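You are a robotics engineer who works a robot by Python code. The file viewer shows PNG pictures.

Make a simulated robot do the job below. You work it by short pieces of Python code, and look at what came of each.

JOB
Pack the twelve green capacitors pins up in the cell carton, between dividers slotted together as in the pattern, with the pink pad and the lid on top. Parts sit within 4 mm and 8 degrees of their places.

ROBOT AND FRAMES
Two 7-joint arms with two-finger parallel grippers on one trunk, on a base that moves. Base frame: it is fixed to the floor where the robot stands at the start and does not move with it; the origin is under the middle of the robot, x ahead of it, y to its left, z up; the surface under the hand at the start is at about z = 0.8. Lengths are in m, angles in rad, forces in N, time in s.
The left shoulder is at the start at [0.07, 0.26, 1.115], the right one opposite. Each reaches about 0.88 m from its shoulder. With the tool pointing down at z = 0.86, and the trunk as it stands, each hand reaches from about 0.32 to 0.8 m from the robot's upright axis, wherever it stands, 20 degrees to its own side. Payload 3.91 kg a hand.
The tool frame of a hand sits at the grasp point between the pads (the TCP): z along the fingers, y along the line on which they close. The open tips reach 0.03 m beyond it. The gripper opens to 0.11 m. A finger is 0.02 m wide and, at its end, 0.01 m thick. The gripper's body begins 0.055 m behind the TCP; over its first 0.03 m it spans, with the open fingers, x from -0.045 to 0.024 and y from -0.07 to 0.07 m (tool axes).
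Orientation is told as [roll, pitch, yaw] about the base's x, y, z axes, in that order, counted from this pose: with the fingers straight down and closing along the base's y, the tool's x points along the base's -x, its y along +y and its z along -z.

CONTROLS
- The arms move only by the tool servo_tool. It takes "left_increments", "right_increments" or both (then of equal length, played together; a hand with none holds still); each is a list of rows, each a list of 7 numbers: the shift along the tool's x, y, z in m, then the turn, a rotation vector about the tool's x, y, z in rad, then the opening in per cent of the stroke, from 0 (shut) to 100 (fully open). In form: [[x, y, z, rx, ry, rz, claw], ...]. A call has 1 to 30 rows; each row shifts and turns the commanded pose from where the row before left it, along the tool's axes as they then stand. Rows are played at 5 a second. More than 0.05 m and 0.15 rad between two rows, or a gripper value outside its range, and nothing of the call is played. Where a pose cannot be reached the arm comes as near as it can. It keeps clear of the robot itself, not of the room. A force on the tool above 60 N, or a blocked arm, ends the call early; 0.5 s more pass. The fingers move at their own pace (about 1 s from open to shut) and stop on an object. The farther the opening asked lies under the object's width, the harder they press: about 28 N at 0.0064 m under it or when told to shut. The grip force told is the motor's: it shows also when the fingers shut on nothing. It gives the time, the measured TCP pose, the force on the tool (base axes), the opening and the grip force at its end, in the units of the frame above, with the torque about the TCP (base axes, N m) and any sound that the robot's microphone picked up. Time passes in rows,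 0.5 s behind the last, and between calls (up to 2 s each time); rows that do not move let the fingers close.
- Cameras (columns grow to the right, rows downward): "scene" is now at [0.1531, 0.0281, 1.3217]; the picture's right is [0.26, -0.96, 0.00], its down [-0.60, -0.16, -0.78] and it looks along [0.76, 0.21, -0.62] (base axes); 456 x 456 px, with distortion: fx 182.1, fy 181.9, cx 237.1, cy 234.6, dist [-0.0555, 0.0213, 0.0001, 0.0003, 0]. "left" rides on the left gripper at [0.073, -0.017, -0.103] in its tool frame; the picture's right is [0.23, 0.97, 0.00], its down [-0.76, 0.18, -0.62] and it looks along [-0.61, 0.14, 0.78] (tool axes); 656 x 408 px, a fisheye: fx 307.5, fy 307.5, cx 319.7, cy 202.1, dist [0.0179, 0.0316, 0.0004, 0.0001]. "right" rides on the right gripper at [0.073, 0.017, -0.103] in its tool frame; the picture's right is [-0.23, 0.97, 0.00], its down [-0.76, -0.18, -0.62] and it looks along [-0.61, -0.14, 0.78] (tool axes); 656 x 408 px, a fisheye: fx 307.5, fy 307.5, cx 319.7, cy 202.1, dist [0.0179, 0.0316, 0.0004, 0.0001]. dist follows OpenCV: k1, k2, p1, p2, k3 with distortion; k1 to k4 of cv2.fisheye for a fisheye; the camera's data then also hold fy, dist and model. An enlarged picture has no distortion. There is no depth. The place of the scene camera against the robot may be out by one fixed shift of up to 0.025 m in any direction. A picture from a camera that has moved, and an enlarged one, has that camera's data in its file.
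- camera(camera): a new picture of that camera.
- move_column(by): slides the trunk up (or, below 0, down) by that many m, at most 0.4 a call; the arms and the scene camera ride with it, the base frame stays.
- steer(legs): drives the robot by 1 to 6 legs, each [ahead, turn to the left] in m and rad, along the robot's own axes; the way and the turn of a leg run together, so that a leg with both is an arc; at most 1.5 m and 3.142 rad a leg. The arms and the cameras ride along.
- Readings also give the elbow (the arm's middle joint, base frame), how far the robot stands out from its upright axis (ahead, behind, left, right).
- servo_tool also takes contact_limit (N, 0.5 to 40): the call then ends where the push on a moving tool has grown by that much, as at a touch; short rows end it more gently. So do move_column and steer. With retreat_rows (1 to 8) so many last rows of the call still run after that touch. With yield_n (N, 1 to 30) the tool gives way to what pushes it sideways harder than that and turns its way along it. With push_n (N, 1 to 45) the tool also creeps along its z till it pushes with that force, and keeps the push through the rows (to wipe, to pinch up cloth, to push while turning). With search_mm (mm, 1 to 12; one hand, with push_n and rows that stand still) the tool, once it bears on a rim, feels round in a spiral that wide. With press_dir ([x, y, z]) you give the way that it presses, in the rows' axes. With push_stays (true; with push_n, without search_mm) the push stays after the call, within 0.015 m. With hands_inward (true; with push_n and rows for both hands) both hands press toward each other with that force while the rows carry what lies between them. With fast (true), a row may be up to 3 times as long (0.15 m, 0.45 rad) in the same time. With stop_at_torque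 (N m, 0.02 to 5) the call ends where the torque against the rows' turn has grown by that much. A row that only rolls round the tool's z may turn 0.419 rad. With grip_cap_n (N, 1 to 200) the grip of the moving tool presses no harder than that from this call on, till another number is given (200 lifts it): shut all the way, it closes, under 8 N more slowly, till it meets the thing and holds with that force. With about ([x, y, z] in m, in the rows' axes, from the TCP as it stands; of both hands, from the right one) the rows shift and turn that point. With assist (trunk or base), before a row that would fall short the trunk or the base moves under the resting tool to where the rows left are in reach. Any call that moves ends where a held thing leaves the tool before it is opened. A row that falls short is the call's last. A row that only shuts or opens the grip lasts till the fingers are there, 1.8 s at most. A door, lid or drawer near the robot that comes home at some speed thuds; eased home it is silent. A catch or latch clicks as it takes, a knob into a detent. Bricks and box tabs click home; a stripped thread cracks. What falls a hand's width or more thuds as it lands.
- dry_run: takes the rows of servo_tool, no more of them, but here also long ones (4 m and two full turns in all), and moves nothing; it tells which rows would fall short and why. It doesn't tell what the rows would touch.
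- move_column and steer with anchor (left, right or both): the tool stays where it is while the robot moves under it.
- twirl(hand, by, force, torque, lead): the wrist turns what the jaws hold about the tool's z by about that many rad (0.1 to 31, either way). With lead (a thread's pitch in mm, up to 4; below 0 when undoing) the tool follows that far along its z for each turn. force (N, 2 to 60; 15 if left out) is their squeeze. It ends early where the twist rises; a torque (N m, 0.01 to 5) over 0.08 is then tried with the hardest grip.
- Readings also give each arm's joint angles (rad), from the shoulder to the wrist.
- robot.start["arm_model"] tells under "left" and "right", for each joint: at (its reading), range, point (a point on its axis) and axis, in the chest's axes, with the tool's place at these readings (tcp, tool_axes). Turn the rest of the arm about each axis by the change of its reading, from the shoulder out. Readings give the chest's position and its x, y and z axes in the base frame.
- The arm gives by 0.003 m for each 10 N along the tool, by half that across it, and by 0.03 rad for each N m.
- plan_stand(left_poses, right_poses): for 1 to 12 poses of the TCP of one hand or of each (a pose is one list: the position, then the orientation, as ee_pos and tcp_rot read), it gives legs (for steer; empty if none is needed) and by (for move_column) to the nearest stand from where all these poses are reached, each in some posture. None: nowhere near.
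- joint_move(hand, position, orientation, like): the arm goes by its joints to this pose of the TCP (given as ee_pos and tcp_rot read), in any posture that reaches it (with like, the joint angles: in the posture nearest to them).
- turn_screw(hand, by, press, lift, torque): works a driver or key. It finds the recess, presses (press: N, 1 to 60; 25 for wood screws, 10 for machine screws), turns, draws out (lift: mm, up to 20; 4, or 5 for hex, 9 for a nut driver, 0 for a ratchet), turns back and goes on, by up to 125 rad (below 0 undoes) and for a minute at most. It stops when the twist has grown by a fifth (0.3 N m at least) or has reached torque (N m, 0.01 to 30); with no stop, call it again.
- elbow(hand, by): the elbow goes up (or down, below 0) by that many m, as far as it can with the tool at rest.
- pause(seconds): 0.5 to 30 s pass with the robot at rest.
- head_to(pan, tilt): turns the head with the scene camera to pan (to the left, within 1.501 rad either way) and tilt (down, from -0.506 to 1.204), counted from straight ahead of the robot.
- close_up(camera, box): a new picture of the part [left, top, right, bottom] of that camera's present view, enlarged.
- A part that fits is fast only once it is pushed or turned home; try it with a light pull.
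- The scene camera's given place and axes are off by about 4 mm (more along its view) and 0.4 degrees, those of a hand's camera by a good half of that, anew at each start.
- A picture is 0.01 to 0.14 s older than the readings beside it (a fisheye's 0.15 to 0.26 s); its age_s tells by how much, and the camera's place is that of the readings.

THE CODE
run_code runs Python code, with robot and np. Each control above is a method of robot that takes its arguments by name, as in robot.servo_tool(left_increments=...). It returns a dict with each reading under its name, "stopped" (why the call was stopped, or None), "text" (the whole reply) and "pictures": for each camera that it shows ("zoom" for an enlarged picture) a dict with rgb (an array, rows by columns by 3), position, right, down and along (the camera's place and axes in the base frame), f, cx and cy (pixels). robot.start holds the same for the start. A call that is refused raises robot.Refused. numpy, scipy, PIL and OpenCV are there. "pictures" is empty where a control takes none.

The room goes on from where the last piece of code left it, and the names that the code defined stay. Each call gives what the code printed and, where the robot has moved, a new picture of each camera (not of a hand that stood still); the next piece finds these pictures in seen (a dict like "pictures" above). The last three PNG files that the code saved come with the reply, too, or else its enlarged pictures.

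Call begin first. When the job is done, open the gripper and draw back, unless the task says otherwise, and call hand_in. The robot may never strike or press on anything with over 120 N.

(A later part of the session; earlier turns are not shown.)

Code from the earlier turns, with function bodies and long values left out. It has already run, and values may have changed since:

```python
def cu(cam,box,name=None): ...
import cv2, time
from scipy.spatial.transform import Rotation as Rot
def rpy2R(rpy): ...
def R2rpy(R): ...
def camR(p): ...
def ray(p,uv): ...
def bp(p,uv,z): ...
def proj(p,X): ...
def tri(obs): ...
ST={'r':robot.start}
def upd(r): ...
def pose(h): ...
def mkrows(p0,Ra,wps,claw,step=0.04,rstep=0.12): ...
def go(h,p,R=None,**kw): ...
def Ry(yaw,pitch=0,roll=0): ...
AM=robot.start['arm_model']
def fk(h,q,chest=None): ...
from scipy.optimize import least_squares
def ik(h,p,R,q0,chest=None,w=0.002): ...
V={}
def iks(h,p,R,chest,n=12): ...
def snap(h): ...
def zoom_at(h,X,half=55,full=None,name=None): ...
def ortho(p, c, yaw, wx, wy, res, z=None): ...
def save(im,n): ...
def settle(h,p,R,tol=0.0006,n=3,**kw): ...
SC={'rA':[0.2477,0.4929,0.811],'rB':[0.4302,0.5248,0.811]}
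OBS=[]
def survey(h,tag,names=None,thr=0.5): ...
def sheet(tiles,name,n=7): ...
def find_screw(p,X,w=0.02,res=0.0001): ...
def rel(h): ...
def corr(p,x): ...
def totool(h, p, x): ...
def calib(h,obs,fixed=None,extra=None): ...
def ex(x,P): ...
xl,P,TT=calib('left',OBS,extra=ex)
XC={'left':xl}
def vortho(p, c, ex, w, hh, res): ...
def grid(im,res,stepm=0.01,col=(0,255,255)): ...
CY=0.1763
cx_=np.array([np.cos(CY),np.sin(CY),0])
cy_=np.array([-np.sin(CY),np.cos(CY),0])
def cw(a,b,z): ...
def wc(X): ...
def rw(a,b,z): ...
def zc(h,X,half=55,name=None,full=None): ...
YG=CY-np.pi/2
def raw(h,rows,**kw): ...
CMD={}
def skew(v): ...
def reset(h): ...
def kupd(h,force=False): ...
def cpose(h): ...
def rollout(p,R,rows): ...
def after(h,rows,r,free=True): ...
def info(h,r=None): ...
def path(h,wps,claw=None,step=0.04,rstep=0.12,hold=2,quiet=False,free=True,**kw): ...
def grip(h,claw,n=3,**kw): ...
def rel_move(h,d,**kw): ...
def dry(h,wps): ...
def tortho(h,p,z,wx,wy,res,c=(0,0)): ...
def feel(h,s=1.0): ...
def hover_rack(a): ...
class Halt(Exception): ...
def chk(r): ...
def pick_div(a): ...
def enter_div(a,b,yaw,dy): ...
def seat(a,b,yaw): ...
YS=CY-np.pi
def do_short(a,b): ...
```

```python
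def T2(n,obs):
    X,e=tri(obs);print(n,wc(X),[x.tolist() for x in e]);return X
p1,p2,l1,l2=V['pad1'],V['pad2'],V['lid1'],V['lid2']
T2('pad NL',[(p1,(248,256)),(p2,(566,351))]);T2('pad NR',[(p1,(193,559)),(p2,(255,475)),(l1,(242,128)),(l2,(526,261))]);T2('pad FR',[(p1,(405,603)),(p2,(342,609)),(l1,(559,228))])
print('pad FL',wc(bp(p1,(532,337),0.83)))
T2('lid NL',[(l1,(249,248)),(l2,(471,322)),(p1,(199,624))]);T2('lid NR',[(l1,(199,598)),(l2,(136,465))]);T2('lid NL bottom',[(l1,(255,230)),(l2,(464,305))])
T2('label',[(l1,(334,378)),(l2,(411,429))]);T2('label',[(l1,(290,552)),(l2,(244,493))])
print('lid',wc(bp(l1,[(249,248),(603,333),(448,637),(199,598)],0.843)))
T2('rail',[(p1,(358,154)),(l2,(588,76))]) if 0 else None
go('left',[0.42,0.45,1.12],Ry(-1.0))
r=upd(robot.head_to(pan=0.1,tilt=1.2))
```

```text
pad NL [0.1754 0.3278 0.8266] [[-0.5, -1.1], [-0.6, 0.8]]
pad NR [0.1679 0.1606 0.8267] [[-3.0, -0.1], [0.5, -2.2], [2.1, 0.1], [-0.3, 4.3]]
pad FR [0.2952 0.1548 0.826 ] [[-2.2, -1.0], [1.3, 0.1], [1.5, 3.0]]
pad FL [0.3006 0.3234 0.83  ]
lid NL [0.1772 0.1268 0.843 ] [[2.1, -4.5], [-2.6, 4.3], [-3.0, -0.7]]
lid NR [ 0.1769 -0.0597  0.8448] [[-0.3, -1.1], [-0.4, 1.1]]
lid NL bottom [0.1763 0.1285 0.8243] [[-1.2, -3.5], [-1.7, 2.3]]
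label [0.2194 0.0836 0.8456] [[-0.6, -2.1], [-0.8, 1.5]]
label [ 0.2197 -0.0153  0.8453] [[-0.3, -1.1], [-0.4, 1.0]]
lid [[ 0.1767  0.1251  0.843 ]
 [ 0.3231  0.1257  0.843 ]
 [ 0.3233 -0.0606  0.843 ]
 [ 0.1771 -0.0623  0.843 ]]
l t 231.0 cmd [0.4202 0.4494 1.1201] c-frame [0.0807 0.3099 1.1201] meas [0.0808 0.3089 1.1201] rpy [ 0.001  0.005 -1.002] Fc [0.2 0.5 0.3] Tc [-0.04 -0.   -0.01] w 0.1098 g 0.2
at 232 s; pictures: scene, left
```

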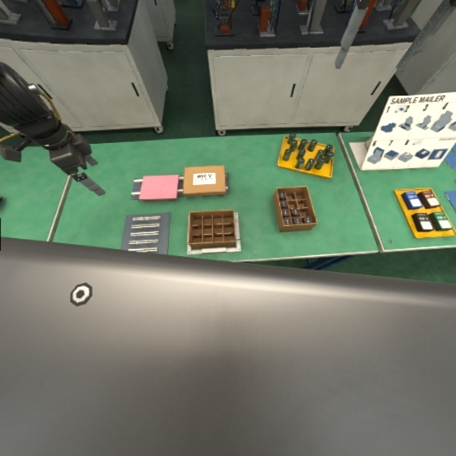

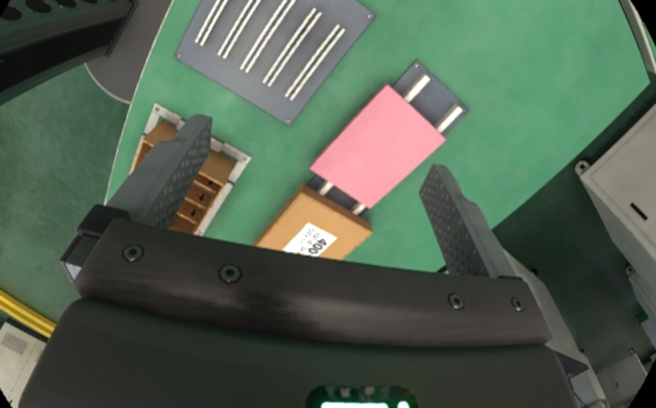

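```python
upd(robot.head_to(pan=0.0,tilt=0.8))
reset('right')
for k in P: SC[k]=P[k].copy()
go('right',[0.70,-0.24,1.12],Ry(0.0))
V['tr1']=cu('right',[190,20,460,260],'b')
tiles=[]
go('right',[0.45,-0.03,1.04],Ry(1.0),hold=3);tiles+=survey('right','w1',thr=0.3)
go('right',[0.41,0.03,1.0],Ry(1.75),hold=3);tiles+=survey('right','w2',thr=0.3)
go('right',[0.45,0.07,1.05],Ry(2.5),hold=3);tiles+=survey('right','w3',thr=0.3)
go('right',[0.47,0.08,1.03],Ry(3.3),hold=3);tiles+=survey('right','w4',thr=0.3)
print(ST['r']['right_joint angles'])
sheet(tiles,'a')
```

```text
r t 235.7 cmd [ 0.6989 -0.2397  1.1208] c-frame [ 0.2343 -0.4174  1.1208] meas [ 0.2336 -0.417   1.1216] rpy [0.    0.    0.001] Fc [-0.1 -0.6  0.3] Tc [-0.01 -0.03 -0.01] w 0.11 g 0.1  
r t 238.2 cmd [ 0.4509 -0.0313  1.0394] c-frame [ 0.0266 -0.1687  1.0394] meas [ 0.0273 -0.17    1.0391] rpy [0.002 0.002 0.998] Fc [-0.3  0.1  0.2] Tc [ 0.01 -0.    0.01] w 0.11 g 0.0  
w1 [('rA', [0.2505, 0.4834]), ('rD', [0.2821, 0.3027]), ('jA', [0.3006, 0.2095]), ('jD', [0.3351, 0.012]), ('jC', [0.4925, 0.0396])]
r t 240.3 cmd [0.4107 0.03   1.0001] c-frame [-0.0022 -0.1013  1.0001] meas [-0.001  -0.1018  1.0003] rpy [-0.001 -0.002  1.751] Fc [0.4 0.1 0.3] Tc [-0.01  0.01  0.02] w 0.11 g 0.2  
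w2 [('jA', [0.3017, 0.2107]), ('jD', [0.3366, 0.0141]), ('jC', [0.4931, 0.0418])]
r t 242.4 cmd [0.4499 0.0705 1.0497] c-frame [ 0.0435 -0.0683  1.0497] meas [ 0.0434 -0.0669  1.0489] rpy [ 0.003 -0.002  2.5  ] Fc [ 0.1 -1.1  0.6] Tc [-0.01  0.03 -0.02] w 0.11 g 0.1  
w3 [('rD', [0.285, 0.3075]), ('pA', [0.5277, 0.5279]), ('jB', [0.461, 0.2422]), ('jD', [0.3386, 0.0168]), ('jC', [0.4955, 0.0443])]
r t 244.5 cmd [0.4698 0.08   1.0299] c-frame [ 0.0647 -0.0624  1.0299] meas [ 0.0641 -0.0622  1.0298] rpy [ 0.002 -0.003 -2.984] Fc [-0.4  0.2 -0.8] Tc [-0.01 -0.02 -0.02] w 0.11 g 0.1  
w4 [('rA', [0.2533, 0.4901]), ('rB', [0.4338, 0.5221]), ('rC', [0.4654, 0.3413]), ('pA', [0.5268, 0.5286]), ('jB', [0.4602, 0.2448]), ('jD', [0.3383, 0.0197]), ('jC', [0.4948, 0.0469])]
[1.677, -0.29, -2.105, 1.375, -1.033, 0.206, -0.035]
at 245 s; pictures: scene, right, b.png, a.png
```

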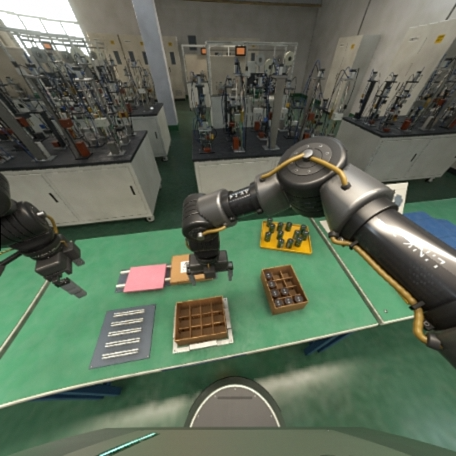

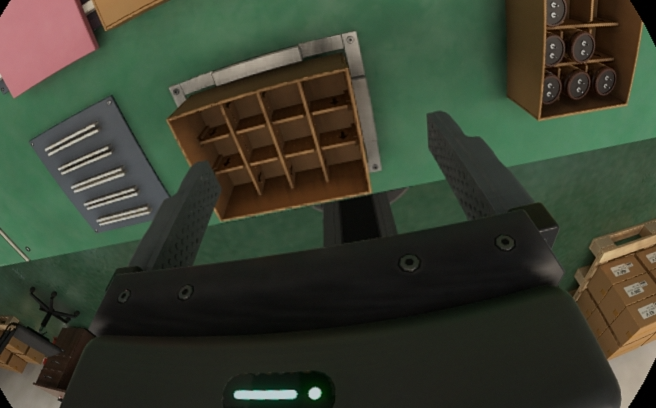

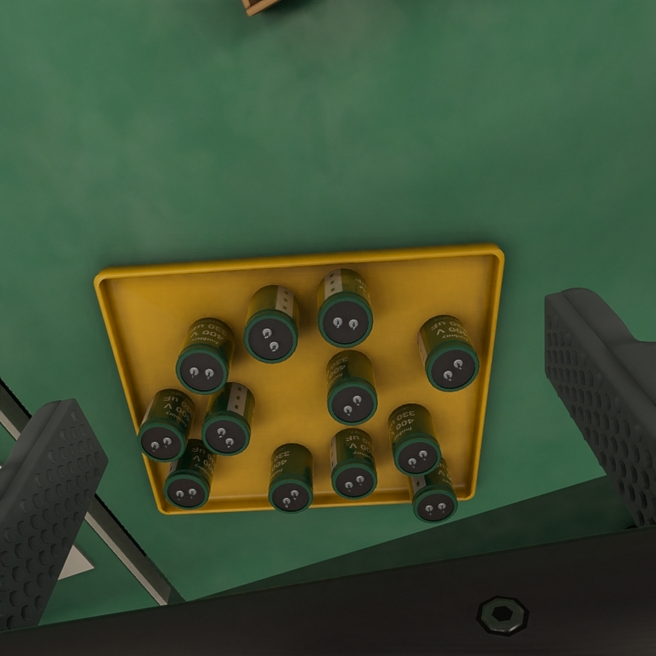

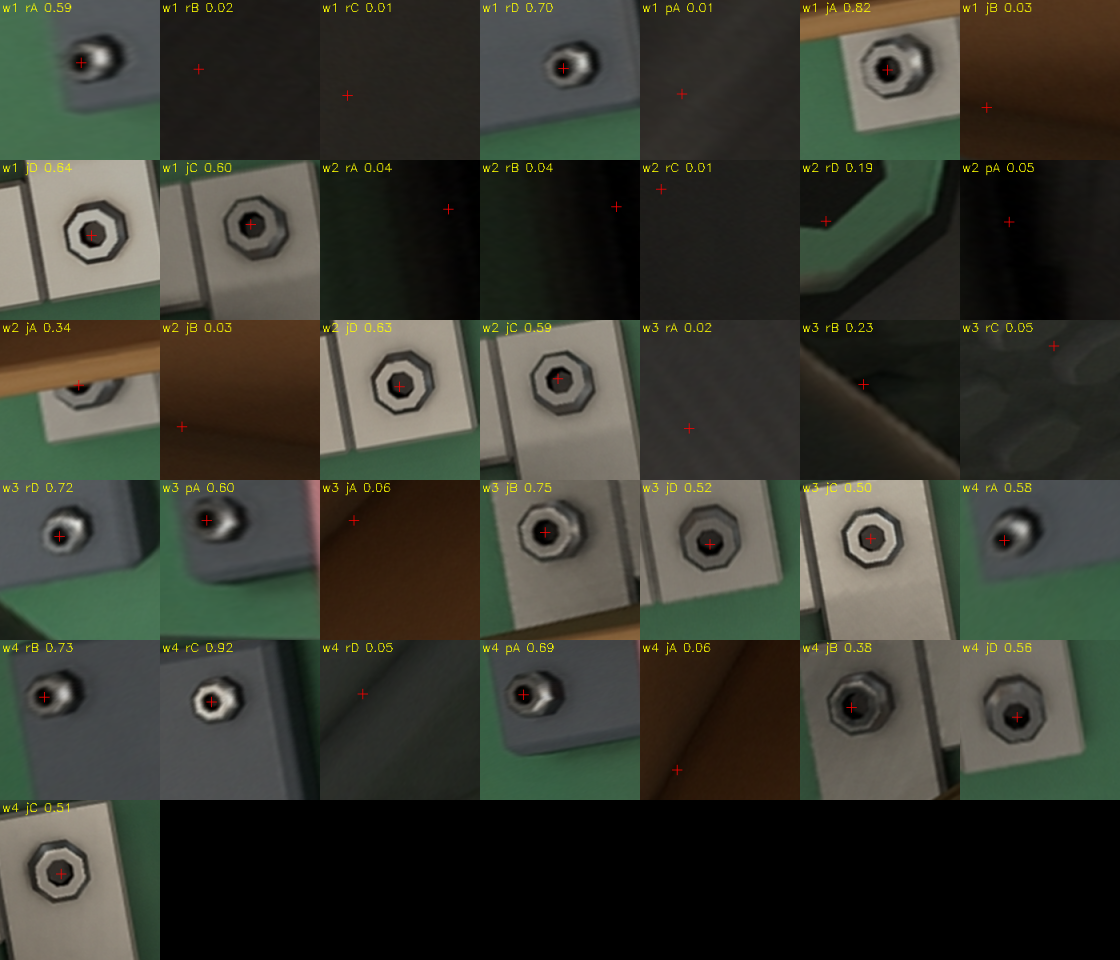

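```python
OBS[:]=[o for o in OBS if not (o['tag']=='w2' and o['k']=='jA')]
go('right',[0.53,-0.22,1.04],Ry(1.6),claw=0,hold=3)
ftr=cu('right',[250,90,390,230],'a')
xr,_,TR=calib('right',[o for o in OBS if o['h']=='right'],fixed=P) if False else (None,None,None)
def calib_fixed(obs,fixed,extra=None):
    tags=sorted({o['tag'] for o in obs})
    def f(x):
        res=[]
        for o in obs:
            t=x[6+6*tags.index(o['tag']):][:6]
            q=corr(o['p'],x[:6]+t);d=ray(q,o['u'])[0];v=fixed[o['k']]-q['position'];res+=list((v-d*(d@v))/0.0003)
        res+=list(x[:3]/0.002)+list(x[3:6]/0.004)
        for i in range(len(tags)):
            t=x[6+6*i:][:6];res+=list(t[:3]/0.0009)+list(t[3:]/0.0012)
        if extra: res+=extra(x)
        return np.array(res)
    s=least_squares(f,np.zeros(6+6*len(tags)),loss='soft_l1',f_scale=3,x_scale=0.001)
    print(s.x[:6],np.sqrt(np.diag(np.linalg.inv(s.jac.T@s.jac)))[:6],s.cost,(s.x[6:].reshape(-1,6)*1000).round(1))
    return s.x[:6]
xr=calib_fixed([o for o in OBS if o['h']=='right'],P)
go('right',[0.53,-0.25,1.04],Ry(1.6),claw=100,hold=4)
V['pat']=cu('right',[200,0,470,240],'b')
```

```text
r t 248.2 cmd [ 0.5299 -0.2205  1.0401] c-frame [ 0.0712 -0.3688  1.0401] meas [ 0.071  -0.3697  1.0403] rpy [ 0.001 -0.001  1.599] Fc [-0.2  1.1  0.4] Tc [-0.01 -0.01 -0.02] w 0.0 g 21.7  
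[ 0.0016 -0.0008  0.0015 -0.0014  0.0033 -0.0016] [0.0005 0.0006 0.0005 0.0014 0.001  0.0008] 7.187988263472538 [[-0.1 -0.1  0.4  0.2 -0.2  0.5]
 [-0.1 -0.4 -0.2  0.3 -0.3  0.5]
 [ 0.1  0.2  0.4  0.1  0.8  0.2]
 [ 0.5  0.3 -0.3 -0.7 -0.  -1.4]]
r t 249.7 cmd [ 0.5297 -0.2494  1.0397] c-frame [ 0.0659 -0.3973  1.0397] meas [ 0.0652 -0.3956  1.039 ] rpy [ 0.    -0.002  1.602] Fc [-0.2 -0.1 -0.2] Tc [0. 0. 0.] w 0.1099 g 0.1
at 250 s; pictures: scene, right, a.png, b.png
```

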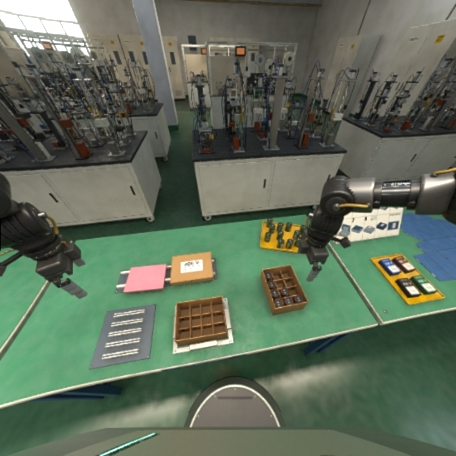

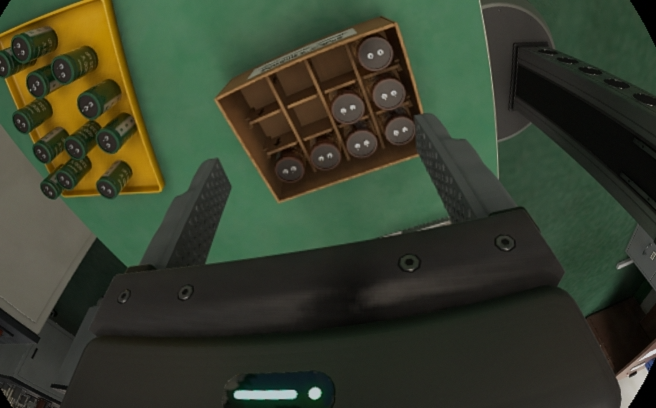

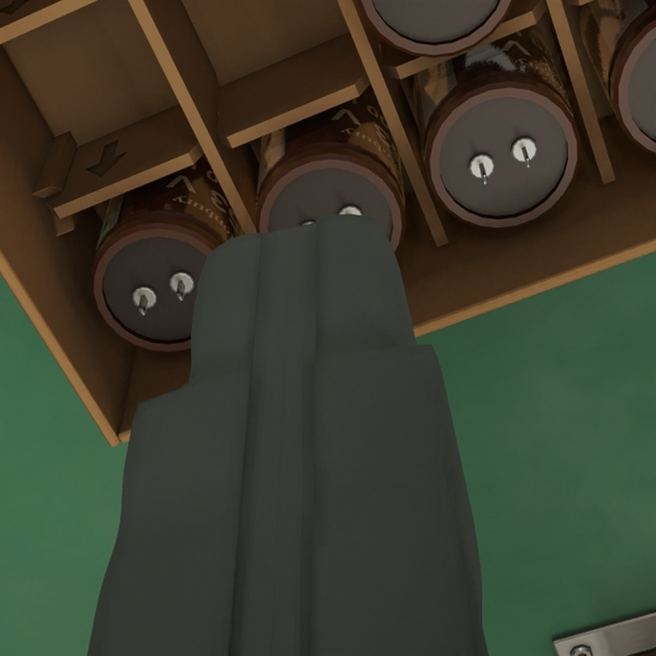

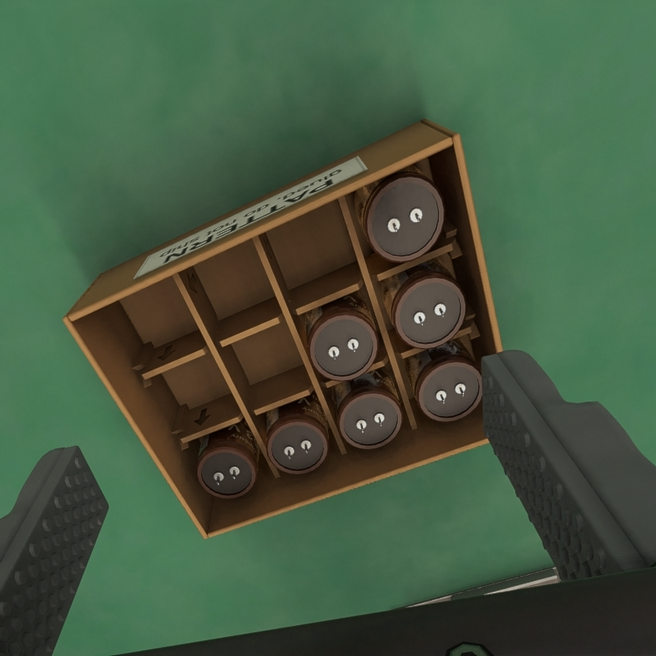

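```python
print(bp(totool('right',ftr,xr),[(261,233),(288,229),(316,225)],0.03))
def exr(x):
    t=bp(totool('right',ftr,x[:6]),(288.5,229),0.03);return [t[1]/0.0002,(t[0]-0.0098)/0.0004]
xr=calib_fixed([o for o in OBS if o['h']=='right'],P,exr);XC['right']=xr
pat=corr(V['pat'],xr)
cs=bp(pat,[(66,319),(459,134),(206,538)],0.8686);print(cs,np.linalg.norm(cs[0]-cs[1]),np.linalg.norm(cs[0]-cs[2]))
pc=(cs[1]+cs[2])/2;py=np.arctan2(*(cs[0]-cs[1])[1::-1]);print(pc,py)
save(grid(ortho(pat,[pc[0],pc[1],0.853],py+np.pi/2,0.15,0.2,0.00025)[0],0.00025),'a')
tr=corr(V['tr1'],xr)
save(grid(ortho(tr,[0.88,-0.31,0.853],0,0.26,0.36,0.0004)[0],0.0004),'b')
```

```text
[[ 0.0102 -0.0026  0.03  ]
 [ 0.01    0.0003  0.03  ]
 [ 0.0097  0.0032  0.03  ]]
[ 0.0013 -0.0006  0.0016 -0.0012  0.0034 -0.0016] [0.0003 0.0004 0.0005 0.0013 0.001  0.0008] 7.371467664376618 [[ 0.1 -0.2  0.4  0.3 -0.1  0.5]
 [ 0.  -0.5 -0.2  0.3 -0.2  0.5]
 [ 0.3  0.1  0.3  0.1  0.9  0.2]
 [ 0.7  0.2 -0.3 -0.7  0.  -1.4]]
[[ 0.6282 -0.2492  0.8686]
 [ 0.4536 -0.2853  0.8686]
 [ 0.6013 -0.115   0.8686]] 0.1783817698870209 0.136833894530556
[ 0.5274 -0.2001  0.8686] 0.20390925904571122
at 250 s; pictures: a.png, b.png
```

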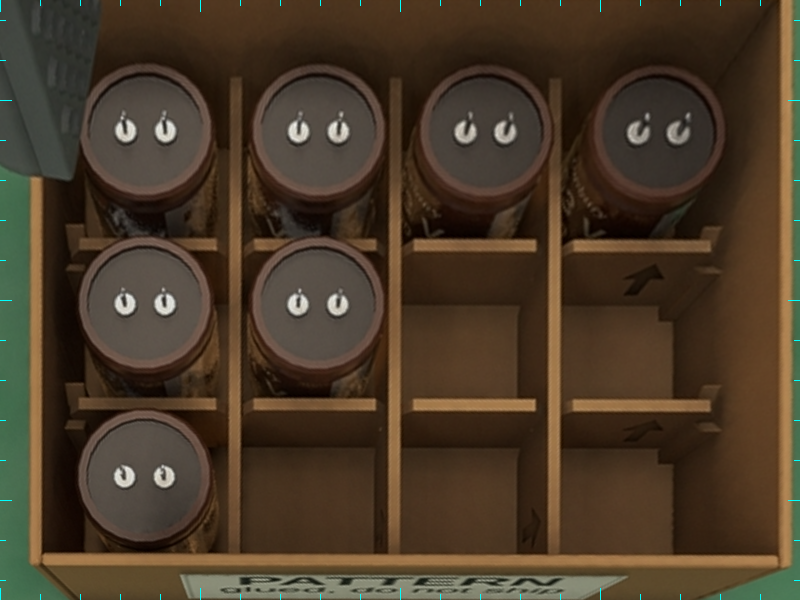

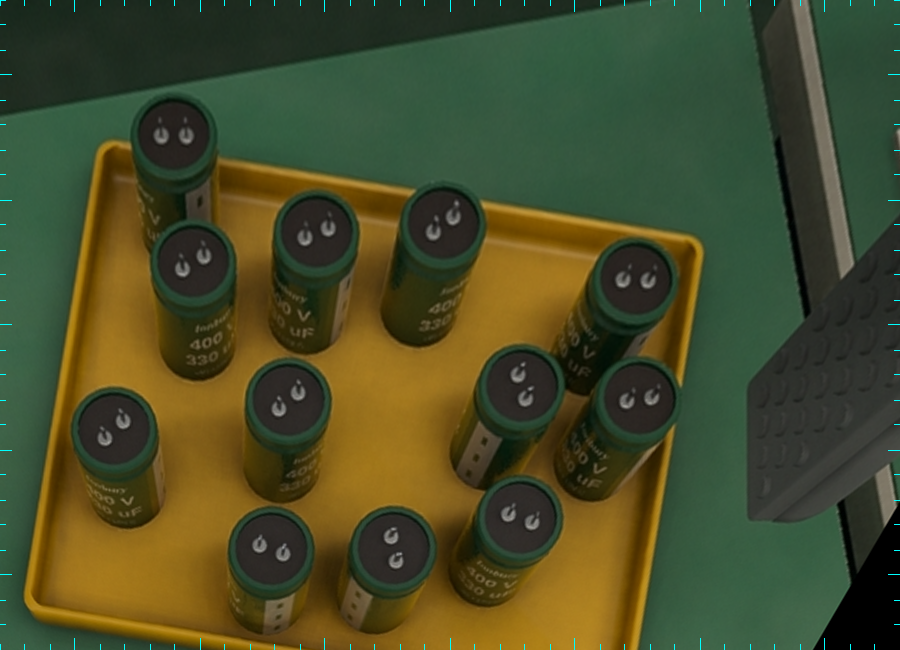

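```python
colR=corr(snap('right'),xr);save(cv2.resize(colR['rgb'],None,fx=2,fy=2,interpolation=cv2.INTER_CUBIC),'a')
go('left',[0.42,0.42,1.05],Ry(-2.3))
colL=corr(snap('left'),xl);save(cv2.resize(colL['rgb'],None,fx=2,fy=2,interpolation=cv2.INTER_CUBIC),'b')
```

```text
l t 252.6 cmd [0.4201 0.4199 1.0503] c-frame [0.0754 0.2809 1.0503] meas [0.0757 0.2806 1.051 ] rpy [-0.005  0.    -2.299] Fc [0.7 0.3 0.4] Tc [-0.01  0.02  0.03] w 0.1098 g 0.1
at 253 s; pictures: scene, left, a.png, b.png
```

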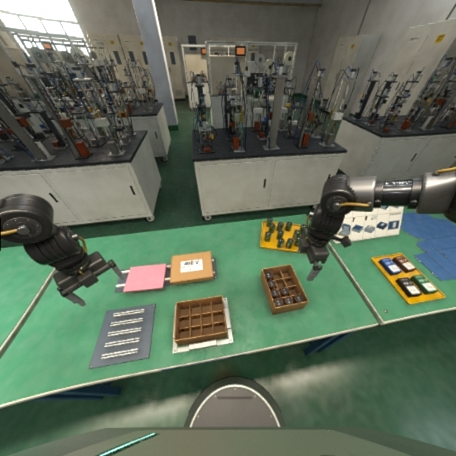

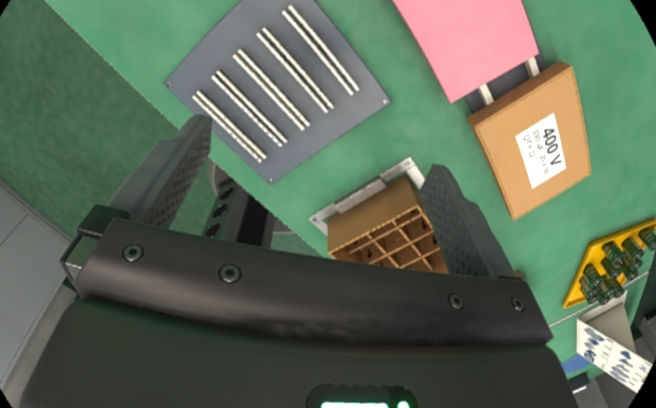

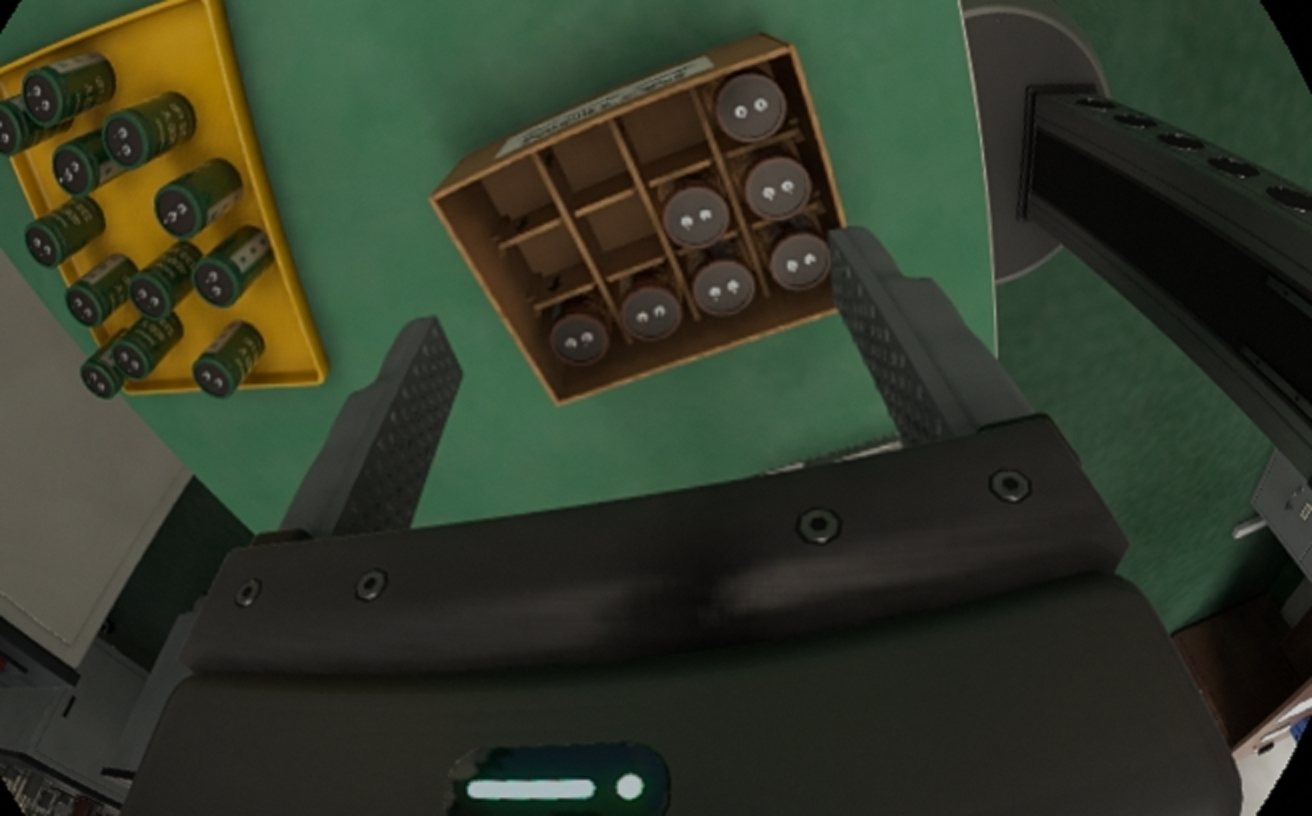

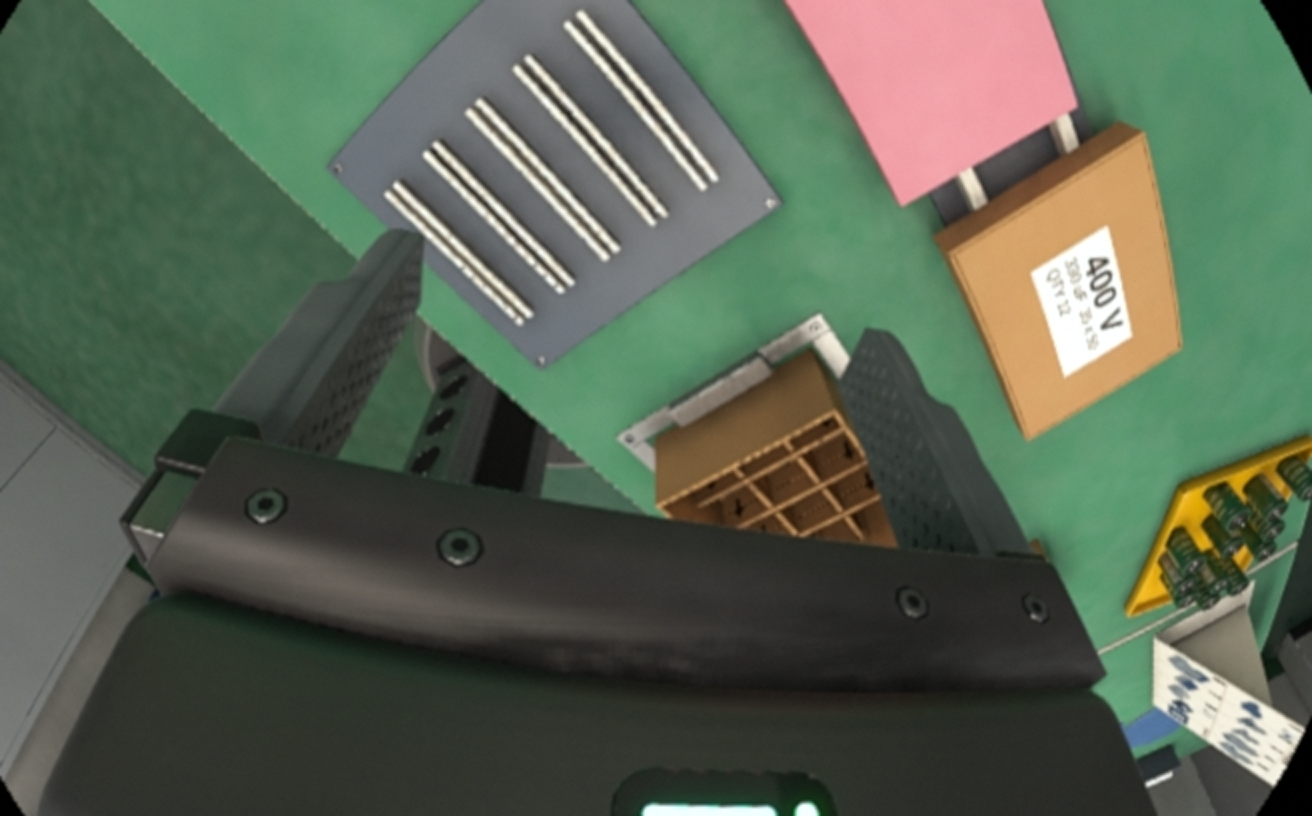

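```python
def bearing(p,uv):
    d=ray(p,np.array(uv)/2)[0];return np.array(p['position'])[:2],d[:2]/np.linalg.norm(d[:2])
def inter(a,b):
    t=np.linalg.solve(np.c_[a[1],-b[1]],b[0]-a[0]);return a[0]+a[1]*t[0]
print('front-left edge',inter(bearing(colR,(1310,476)),bearing(colL,(455,480))))
print('front-right edge',inter(bearing(colR,(1310,240)),bearing(colL,(541,490))))
print('edge',wc(bp(colR,np.array([(962,20),(994,340)])/2,0.8)),wc(bp(colL,np.array([(120,30),(650,510)])/2,0.8)))
for z in (0.2,0.3): print(bp(colR,np.array([(1028,87),(1018,218),(1095,87),(970,10),(1000,283)])/2,z))
CAPS0=np.array([[0.956,-0.2],[0.905,-0.207],[0.917,-0.257],[0.92,-0.307],[0.898,-0.384],[0.838,-0.176],[0.85,-0.246],[0.856,-0.339],[0.85,-0.386],[0.79,-0.238],[0.791,-0.288],[0.803,-0.338]])
def Rz(a): return Rot.from_euler('z',a).as_matrix()
def margin(h,pts,stand,q0):
    x,y,th,zc_=stand;ch=(np.array([x,y,zc_]),Rz(th));lo,hi=np.array(AM[h]['range']).T;out=[]
    for p in pts:
        q,e=ik(h,np.array(p),Ry(th+(1.9 if h=='right' else -1.9)),q0,ch,w=0.01)
        m=np.minimum(q-lo,hi-q)[:6];m[3]=min(hi[3]-q[3],q[3]-0.45)
        out.append(round(float(m.min()-20*max(0,e-0.002)),2))
    return out
pts=[[0.956,-0.2,0.875],[0.956,-0.2,0.96],[0.898,-0.384,0.875],[0.898,-0.384,0.96],cw(-0.044,0.065,0.88),cw(-0.044,0.065,0.97),cw(0.044,0.065,0.88),cw(-0.044,-0.065,0.88),cw(-0.044,-0.065,0.97)]
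q0=np.array([1.6,0.1,-1.9,1.5,-1.2,0,0.5])
res=[]
t0=time.time()
for a in (-0.30,-0.26):
  for b in (-0.4,-0.3,-0.2):
    for th in (0.18,0.5,0.8):
      for zc_ in (1.15,1.28):
        s=cw(a,b,0);m=margin('right',pts,(s[0],s[1],th,zc_),q0);res.append((min(m),a,b,th,zc_,m))
for x in sorted(res,reverse=True)[:12]: print(x)
print(time.time()-t0)
```

```text
front-left edge [-0.0533  0.085 ]
front-right edge [-0.0576 -0.1036]
edge [[-0.1267 -0.3974  0.8   ]
 [-0.1261 -0.172   0.8   ]] [[-0.1234  0.5596  0.8   ]
 [-0.118   0.0261  0.8   ]]
[[-0.0885 -0.1054  0.2   ]
 [-0.0893  0.1316  0.2   ]
 [-0.227  -0.1027  0.2   ]
 [ 0.0203 -0.2322  0.2   ]
 [-0.0671  0.2632  0.2   ]]
[[-0.0245 -0.1283  0.3   ]
 [-0.0253  0.0836  0.3   ]
 [-0.1483 -0.1259  0.3   ]
 [ 0.0727 -0.2416  0.3   ]
 [-0.0054  0.2011  0.3   ]]
(0.02, -0.26, -0.2, 0.8, 1.28, [0.18, 0.02, 0.35, 0.18, 0.08, 0.07, 0.24, 0.15, 0.12])
(0.02, -0.3, -0.2, 0.8, 1.28, [0.34, 0.07, 0.24, 0.02, 0.16, 0.16, 0.24, 0.28, 0.17])
(-0.33, -0.3, -0.3, 0.8, 1.28, [0.37, 0.15, 0.18, 0.02, -0.33, -0.19, 0.08, 0.2, 0.2])
(-0.94, -0.3, -0.3, 0.8, 1.15, [0.05, 0.02, 0.02, -0.94, -0.11, 0.02, 0.11, 0.21, 0.26])
(-1.31, -0.26, -0.3, 0.8, 1.28, [0.2, 0.02, 0.21, 0.02, -1.31, -1.29, 0.04, 0.11, 0.1])
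(-1.77, -0.3, -0.2, 0.5, 1.15, [-0.21, -0.57, 0.02, 0.02, -1.77, -1.35, 0.02, 0.1, 0.18])
(-1.82, -0.3, -0.2, 0.5, 1.28, [-0.87, -0.27, 0.33, 0.08, -1.65, -1.82, -0.07, 0.1, 0.09])
(-2.39, -0.26, -0.3, 0.8, 1.15, [0.02, 0.02, 0.02, -2.39, -1.23, -0.99, 0.06, 0.11, 0.17])
(-2.82, -0.3, -0.2, 0.8, 1.15, [0.02, 0.02, 0.02, -2.82, 0.17, 0.21, 0.27, 0.12, 0.09])
(-2.96, -0.26, -0.2, 0.5, 1.15, [0.18, 0.02, 0.02, 0.02, -2.96, -2.41, -0.6, 0.02, 0.1])
(-2.97, -0.26, -0.2, 0.5, 1.28, [0.07, 0.2, 0.18, 0.02, -2.65, -2.97, -0.65, 0.02, 0.02])
(-4.24, -0.3, -0.4, 0.8, 1.15, [0.21, 0.02, 0.02, 0.02, -4.24, -4.17, -3.09, 0.05, 0.08])
28.380228757858276
at 253 s; pictures: none, as the robot has not moved
```

```python
def _rod(a,t):
    K=skew(a);return np.eye(3)+np.sin(t)*K+(1-np.cos(t))*K@K
AX={h:(np.array(AM[h]['axis'])/np.linalg.norm(AM[h]['axis'],axis=1,keepdims=True),np.array(AM[h]['point']),np.array(AM[h]['at']),np.array(AM[h]['tcp']),np.array(AM[h]['tool_axes']).T,np.array(AM[h]['range']).T) for h in ('left','right')}
def fkj(h,q):
    ax,pt,at,tcp,TA,_=AX[h];R=np.eye(3);t=np.zeros(3);A=np.zeros((7,3));Pp=np.zeros((7,3))
    for i in range(7):
        A[i]=R@ax[i];Pp[i]=R@pt[i]+t
        Rr=_rod(ax[i],q[i]-at[i]);t=t+R@(pt[i]-Rr@pt[i]);R=R@Rr
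    p=R@tcp+t
    return p,R@TA,np.vstack([np.cross(A,p-Pp).T,A.T]),Pp
def ikf(h,p,R,q0,stand,mg=0.12,it=40):
    x,y,th,zc_=stand;C=Rz(th);p=C.T@(np.array(p)-[x,y,zc_]);R=C.T@R
    lo,hi=AX[h][5];lo=lo+mg;hi=hi-mg;lo=lo.copy();lo[3]=0.45;q=np.clip(q0,lo,hi)
    for i in range(it):
        a,B,J,Pp=fkj(h,q);e=np.r_[p-a,0.3*cv2.Rodrigues(R@B.T)[0].ravel()];J[3:]*=0.3
        if np.linalg.norm(e)<3e-4: break
        Jw=J.copy()
        for k in range(2):
            dq=Jw.T@np.linalg.solve(Jw@Jw.T+1e-4*np.eye(6),e)
            bad=((q<=lo+1e-9)&(dq<0))|((q>=hi-1e-9)&(dq>0))
            if not bad.any(): break
            Jw[:,bad]=0
        q=np.clip(q+dq*min(1,0.4/max(np.abs(dq).max(),1e-9)),lo,hi)
    return q,np.linalg.norm(e),Pp@C.T+[x,y,zc_]
def colclear(s):
    c=np.array([[-0.05,0.1,0],[-0.05,-0.1,0],[-0.22,0.1,0],[-0.22,-0.1,0]])@Rz(s[2]).T+[s[0],s[1],0]
    return -0.125-wc(c)[:,0].max()
res=[];t0=time.time()
for a in (-0.32,-0.27,-0.22):
  for b in (-0.3,-0.22,-0.15,-0.08):
    for th in (0.7,0.9,1.1,1.3):
      for zc_ in (1.22,1.30,1.38):
        s=cw(a,b,0);st=(s[0],s[1],th,zc_)
        if colclear(st)<0.05: continue
        best=0
        for mg in (0.1,0.2,0.3):
            if all(ikf('right',p,Ry(th+1.9),q0,st,mg)[1]<1e-3 for p in pts): best=mg
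            else: break
        if best: res.append((best,a,b,th,zc_,round(colclear(st),3)))
for x in sorted(res,reverse=True)[:40]: print(x)
print(time.time()-t0)
```

```text
(0.3, -0.32, -0.3, 1.1, 1.38, np.float64(0.145))
(0.3, -0.32, -0.3, 1.1, 1.3, np.float64(0.145))
(0.2, -0.27, -0.22, 1.1, 1.38, np.float64(0.095))
(0.2, -0.27, -0.3, 1.3, 1.38, np.float64(0.076))
(0.2, -0.27, -0.3, 1.1, 1.38, np.float64(0.095))
(0.2, -0.27, -0.3, 1.1, 1.3, np.float64(0.095))
(0.2, -0.32, -0.22, 1.1, 1.38, np.float64(0.145))
(0.2, -0.32, -0.22, 0.9, 1.38, np.float64(0.166))
(0.2, -0.32, -0.3, 1.3, 1.38, np.float64(0.126))
(0.1, -0.27, -0.15, 0.9, 1.38, np.float64(0.116))
(0.1, -0.27, -0.15, 0.7, 1.38, np.float64(0.138))
(0.1, -0.27, -0.22, 0.9, 1.38, np.float64(0.116))
(0.1, -0.27, -0.22, 0.9, 1.3, np.float64(0.116))
(0.1, -0.27, -0.22, 0.9, 1.22, np.float64(0.116))
(0.1, -0.27, -0.3, 1.3, 1.3, np.float64(0.076))
(0.1, -0.32, -0.22, 0.9, 1.3, np.float64(0.166))
(0.1, -0.32, -0.22, 0.9, 1.22, np.float64(0.166))
(0.1, -0.32, -0.3, 1.3, 1.3, np.float64(0.126))
(0.1, -0.32, -0.3, 1.1, 1.22, np.float64(0.145))
(0.1, -0.32, -0.3, 0.9, 1.38, np.float64(0.166))
(0.1, -0.32, -0.3, 0.9, 1.3, np.float64(0.166))
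4.6640989780426025
at 253 s; pictures: none, as the robot has not moved
```

```python
go('left',[0.42,0.30,1.18],Ry(-1.4))
go('right',[0.45,-0.28,1.18],Ry(1.6))
def drive_to(x,y,th,back=False):
    x0,y0,t0=ST['r']['robot x, y, heading']
    d=np.array([x-x0,y-y0]);a=np.arctan2(d[1],d[0]);L=np.linalg.norm(d)
    if back: a+=np.pi;L=-L
    w=lambda t:(t+np.pi)%(2*np.pi)-np.pi
    legs=[[0,float(w(a-t0))],[float(L),0],[0,float(w(th-a))]]
    print(legs)
    r=upd(robot.steer(legs=legs));print(r['robot x, y, heading'],r['stopped']);reset('left');reset('right');return r
s=cw(-0.31,-0.29,0)
r=drive_to(s[0],s[1],1.1);print(r['text'])
upd(robot.head_to(pan=-0.9,tilt=0.85));
```

```text
l t 255.1 cmd [0.4201 0.2998 1.1801] c-frame [0.0544 0.1627 1.1801] meas [0.0547 0.1624 1.1804] rpy [ 0.     0.004 -1.402] Fc [ 0.1 -0.4  0.4] Tc [ 0.01 -0.    0.05] w 0.1098 g 0.1  
r t 257.4 cmd [ 0.4504 -0.2806  1.1801] c-frame [-0.0176 -0.4141  1.1801] meas [-0.0171 -0.4156  1.1805] rpy [ 0.    -0.002  1.602] Fc [-0.8  0.   0.2] Tc [ 0.02 -0.01  0.01] w 0.1099 g 0.0  
[[0, -0.9910285873321474], [0.2536921149429746, 0], [0, 2.0920285873321474]]
[0.1393, -0.2126, 1.096] None
t: 266.9
left_ee_pos: [0.0642, 0.2975, 1.1806]
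left_tcp_rot: [0.001, 0.002, -0.302]
left_wrist_force: [1.1, 0.8, 0.0]
left_ft_torque: [0.04, -0.01, -0.01]
left_width: 0.1098
left_grasp_force: 0.2
left_joint angles: [2.075, 0.785, -2.058, 2.264, -1.262, 0.194, 1.592]
left_elbow: [-0.1637, 0.3087, 1.5112]
right_ee_pos: [0.5941, 0.0606, 1.1808]
right_tcp_rot: [0.002, -0.001, 2.701]
right_wrist_force: [1.0, -0.5, -0.8]
right_ft_torque: [0.03, 0.0, 0.02]
right_width: 0.1099
right_grasp_force: 0.0
right_joint angles: [2.04, 0.712, -2.04, 2.142, -1.255, 0.216, 1.351]
right_elbow: [0.7297, -0.1266, 1.5111]
trunk travel left (down, up): [-0.895, 0.045]
robot x, y, heading: [0.1393, -0.2126, 1.096]
stands out: [0.521, 0.284, 0.585, 0.564]
chest position: [0.1405, -0.2137, 1.385]
chest axes: [[0.4542, 0.8909, -0.0002], [-0.8909, 0.4542, 0.0004], [0.0005, -0.0001, 1.0]]
head pan, tilt: [0.0, 0.799]
at 269 s; pictures: scene, right, left
```

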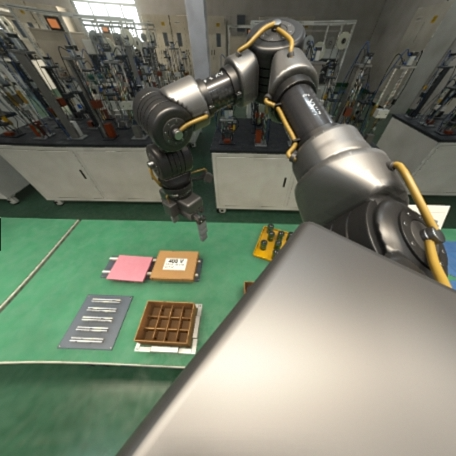

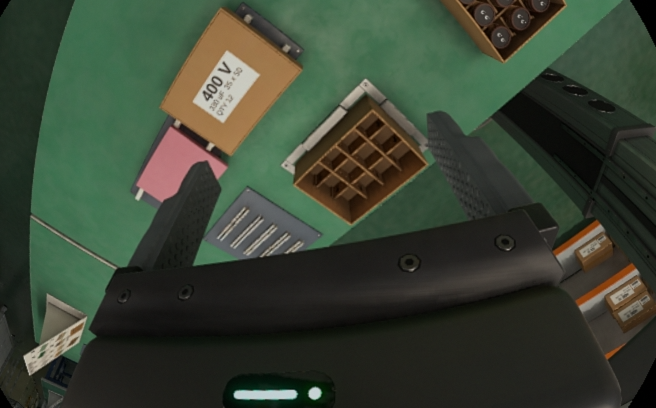

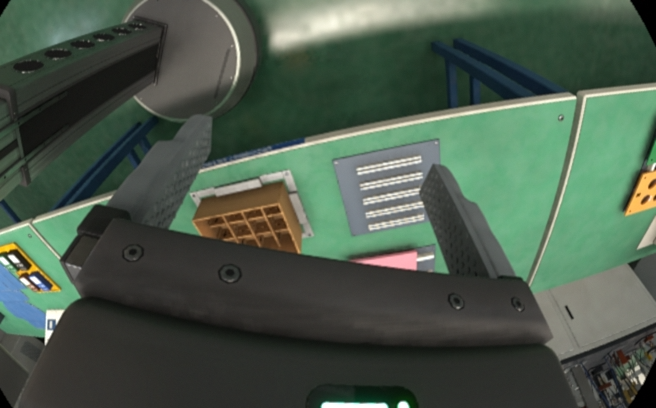

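```python
upd(robot.head_to(pan=-0.4,tilt=0.85))
def survey2(h,tag,names=None,thr=0.4):
    full=corr(snap(h),XC[h]);tiles=[];out=[]
    for k in (names or P):
        p=zc(h,P[k],55,None,full)
        if p is None: continue
        u,mx,v=find_screw(p,P[k])
        cv2.putText(v,'%s %s %.2f'%(tag,k,mx),(2,14),0,0.5,(255,255,0),1);tiles.append(cv2.resize(v,(160,160),interpolation=cv2.INTER_AREA))
        if mx>thr: out.append((k,((bp(p,u,P[k][2])-P[k])[:2]*1000).round(1).tolist()))
    print(tag,out);return tiles
tiles=[]
go('right',[0.48,0.09,1.03],Ry(3.2),hold=3);tiles+=survey2('right','x1',['jA','jB','jC','jD','rC'])
go('right',[0.42,0.05,1.02],Ry(1.9),hold=3);tiles+=survey2('right','x2',['jA','jB','jC','jD','rC'])
print(ST['r']['right_joint angles'])
sheet(tiles,'a')
dry('right',[([0.65,-0.1,1.05],Ry(1.9)),([0.87,-0.36,1.02],Ry(1.6))]);
```

```text
r t 272.2 cmd [0.4813 0.0903 1.0291] c-frame [ 0.0778 -0.0543  1.0291] meas [ 0.0788 -0.0545  1.0283] rpy [-0.002  0.    -3.086] Fc [-0.5  0.4 -0.3] Tc [ 0.    0.   -0.02] w 0.1099 g 0.0  
x1 [('jB', [-1.1, 0.2]), ('jC', [-1.2, 0.3]), ('jD', [-1.3, -0.1]), ('rC', [-1.1, 0.1])]
r t 275.0 cmd [0.4201 0.0503 1.0201] c-frame [ 0.0106 -0.0829  1.0201] meas [ 0.0108 -0.0823  1.0204] rpy [-0.001 -0.003  1.906] Fc [-0.1  0.2 -0.3] Tc [ 0.03 -0.02 -0.03] w 0.1099 g 0.1  
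x2 [('jC', [1.1, 1.5]), ('jD', [0.5, 0.7])]
[1.609, 0.255, -2.032, 2.229, -1.182, -0.243, 2.683]
every row is in reach
at 275 s; pictures: scene, right, a.png
```

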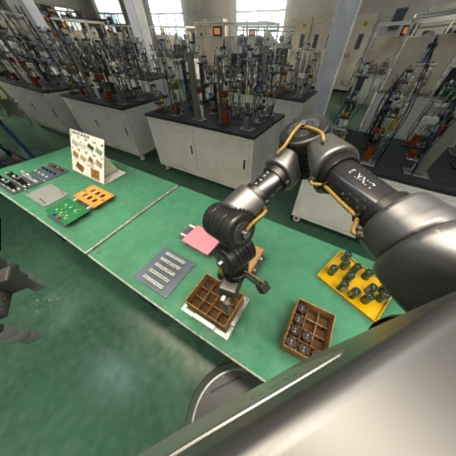

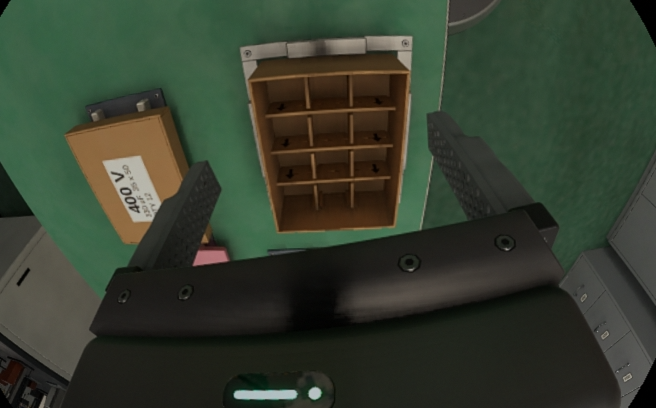

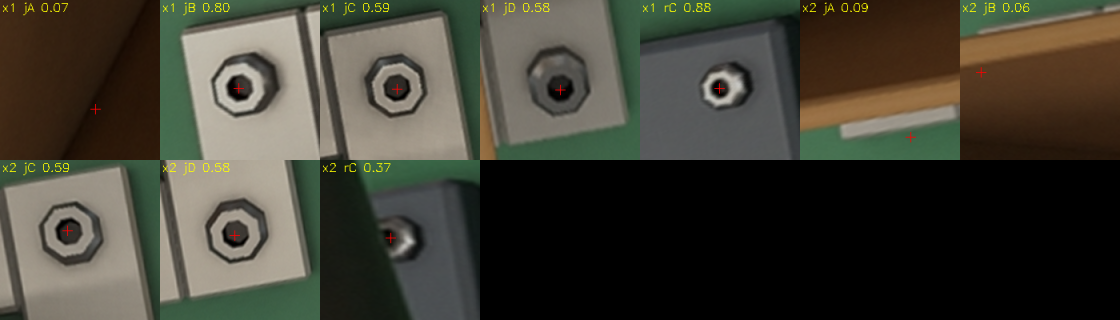

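```python
def view(h,c,half=130,name=None):
    full=corr(snap(h),XC[h]);u=proj(full,c)
    box=[max(0,u[0]-half),max(0,u[1]-half),min(656,u[0]+half),min(408,u[1]+half)]
    return corr(cu(h,[int(round(x)) for x in box],name),XC[h])
TC=np.array([0.87,-0.28,0.853])
path('right',[([0.65,-0.1,1.06],Ry(1.9)),([0.86,-0.32,1.06],Ry(1.6))],hold=3);ta=view('right',TC);print(ST['r']['right_joint angles'])
go('right',[0.85,-0.28,1.06],Ry(0.3),hold=3);tb=view('right',TC);print(ST['r']['right_joint angles'])
save(np.hstack([grid(ortho(p,TC,0,0.26,0.30,0.0004)[0],0.0004) for p in (ta,tb)]),'a')
```

```text
r t 279.1 cmd [ 0.858  -0.3204  1.0587] c-frame [ 0.3767 -0.5247  1.0587] meas [ 0.3756 -0.5244  1.0581] rpy [0.002 0.001 1.599] Fc [ 0.1 -0.1  0.6] Tc [ 0.01 -0.    0.02] w 0.1099 g 0.1  
[1.328, 1.799, -1.646, 1.709, -1.258, 0.014, 0.977]
r t 282.0 cmd [ 0.8502 -0.2803  1.0602] c-frame [ 0.376  -0.4838  1.0602] meas [ 0.3763 -0.4843  1.0604] rpy [-0.002  0.003  0.298] Fc [ 0.6 -0.1 -0.3] Tc [0.01 0.01 0.02] w 0.1099 g 0.1  
[1.319, 1.737, -1.578, 1.759, -1.316, -0.009, 2.395]
at 282 s; pictures: scene, right, a.png
```

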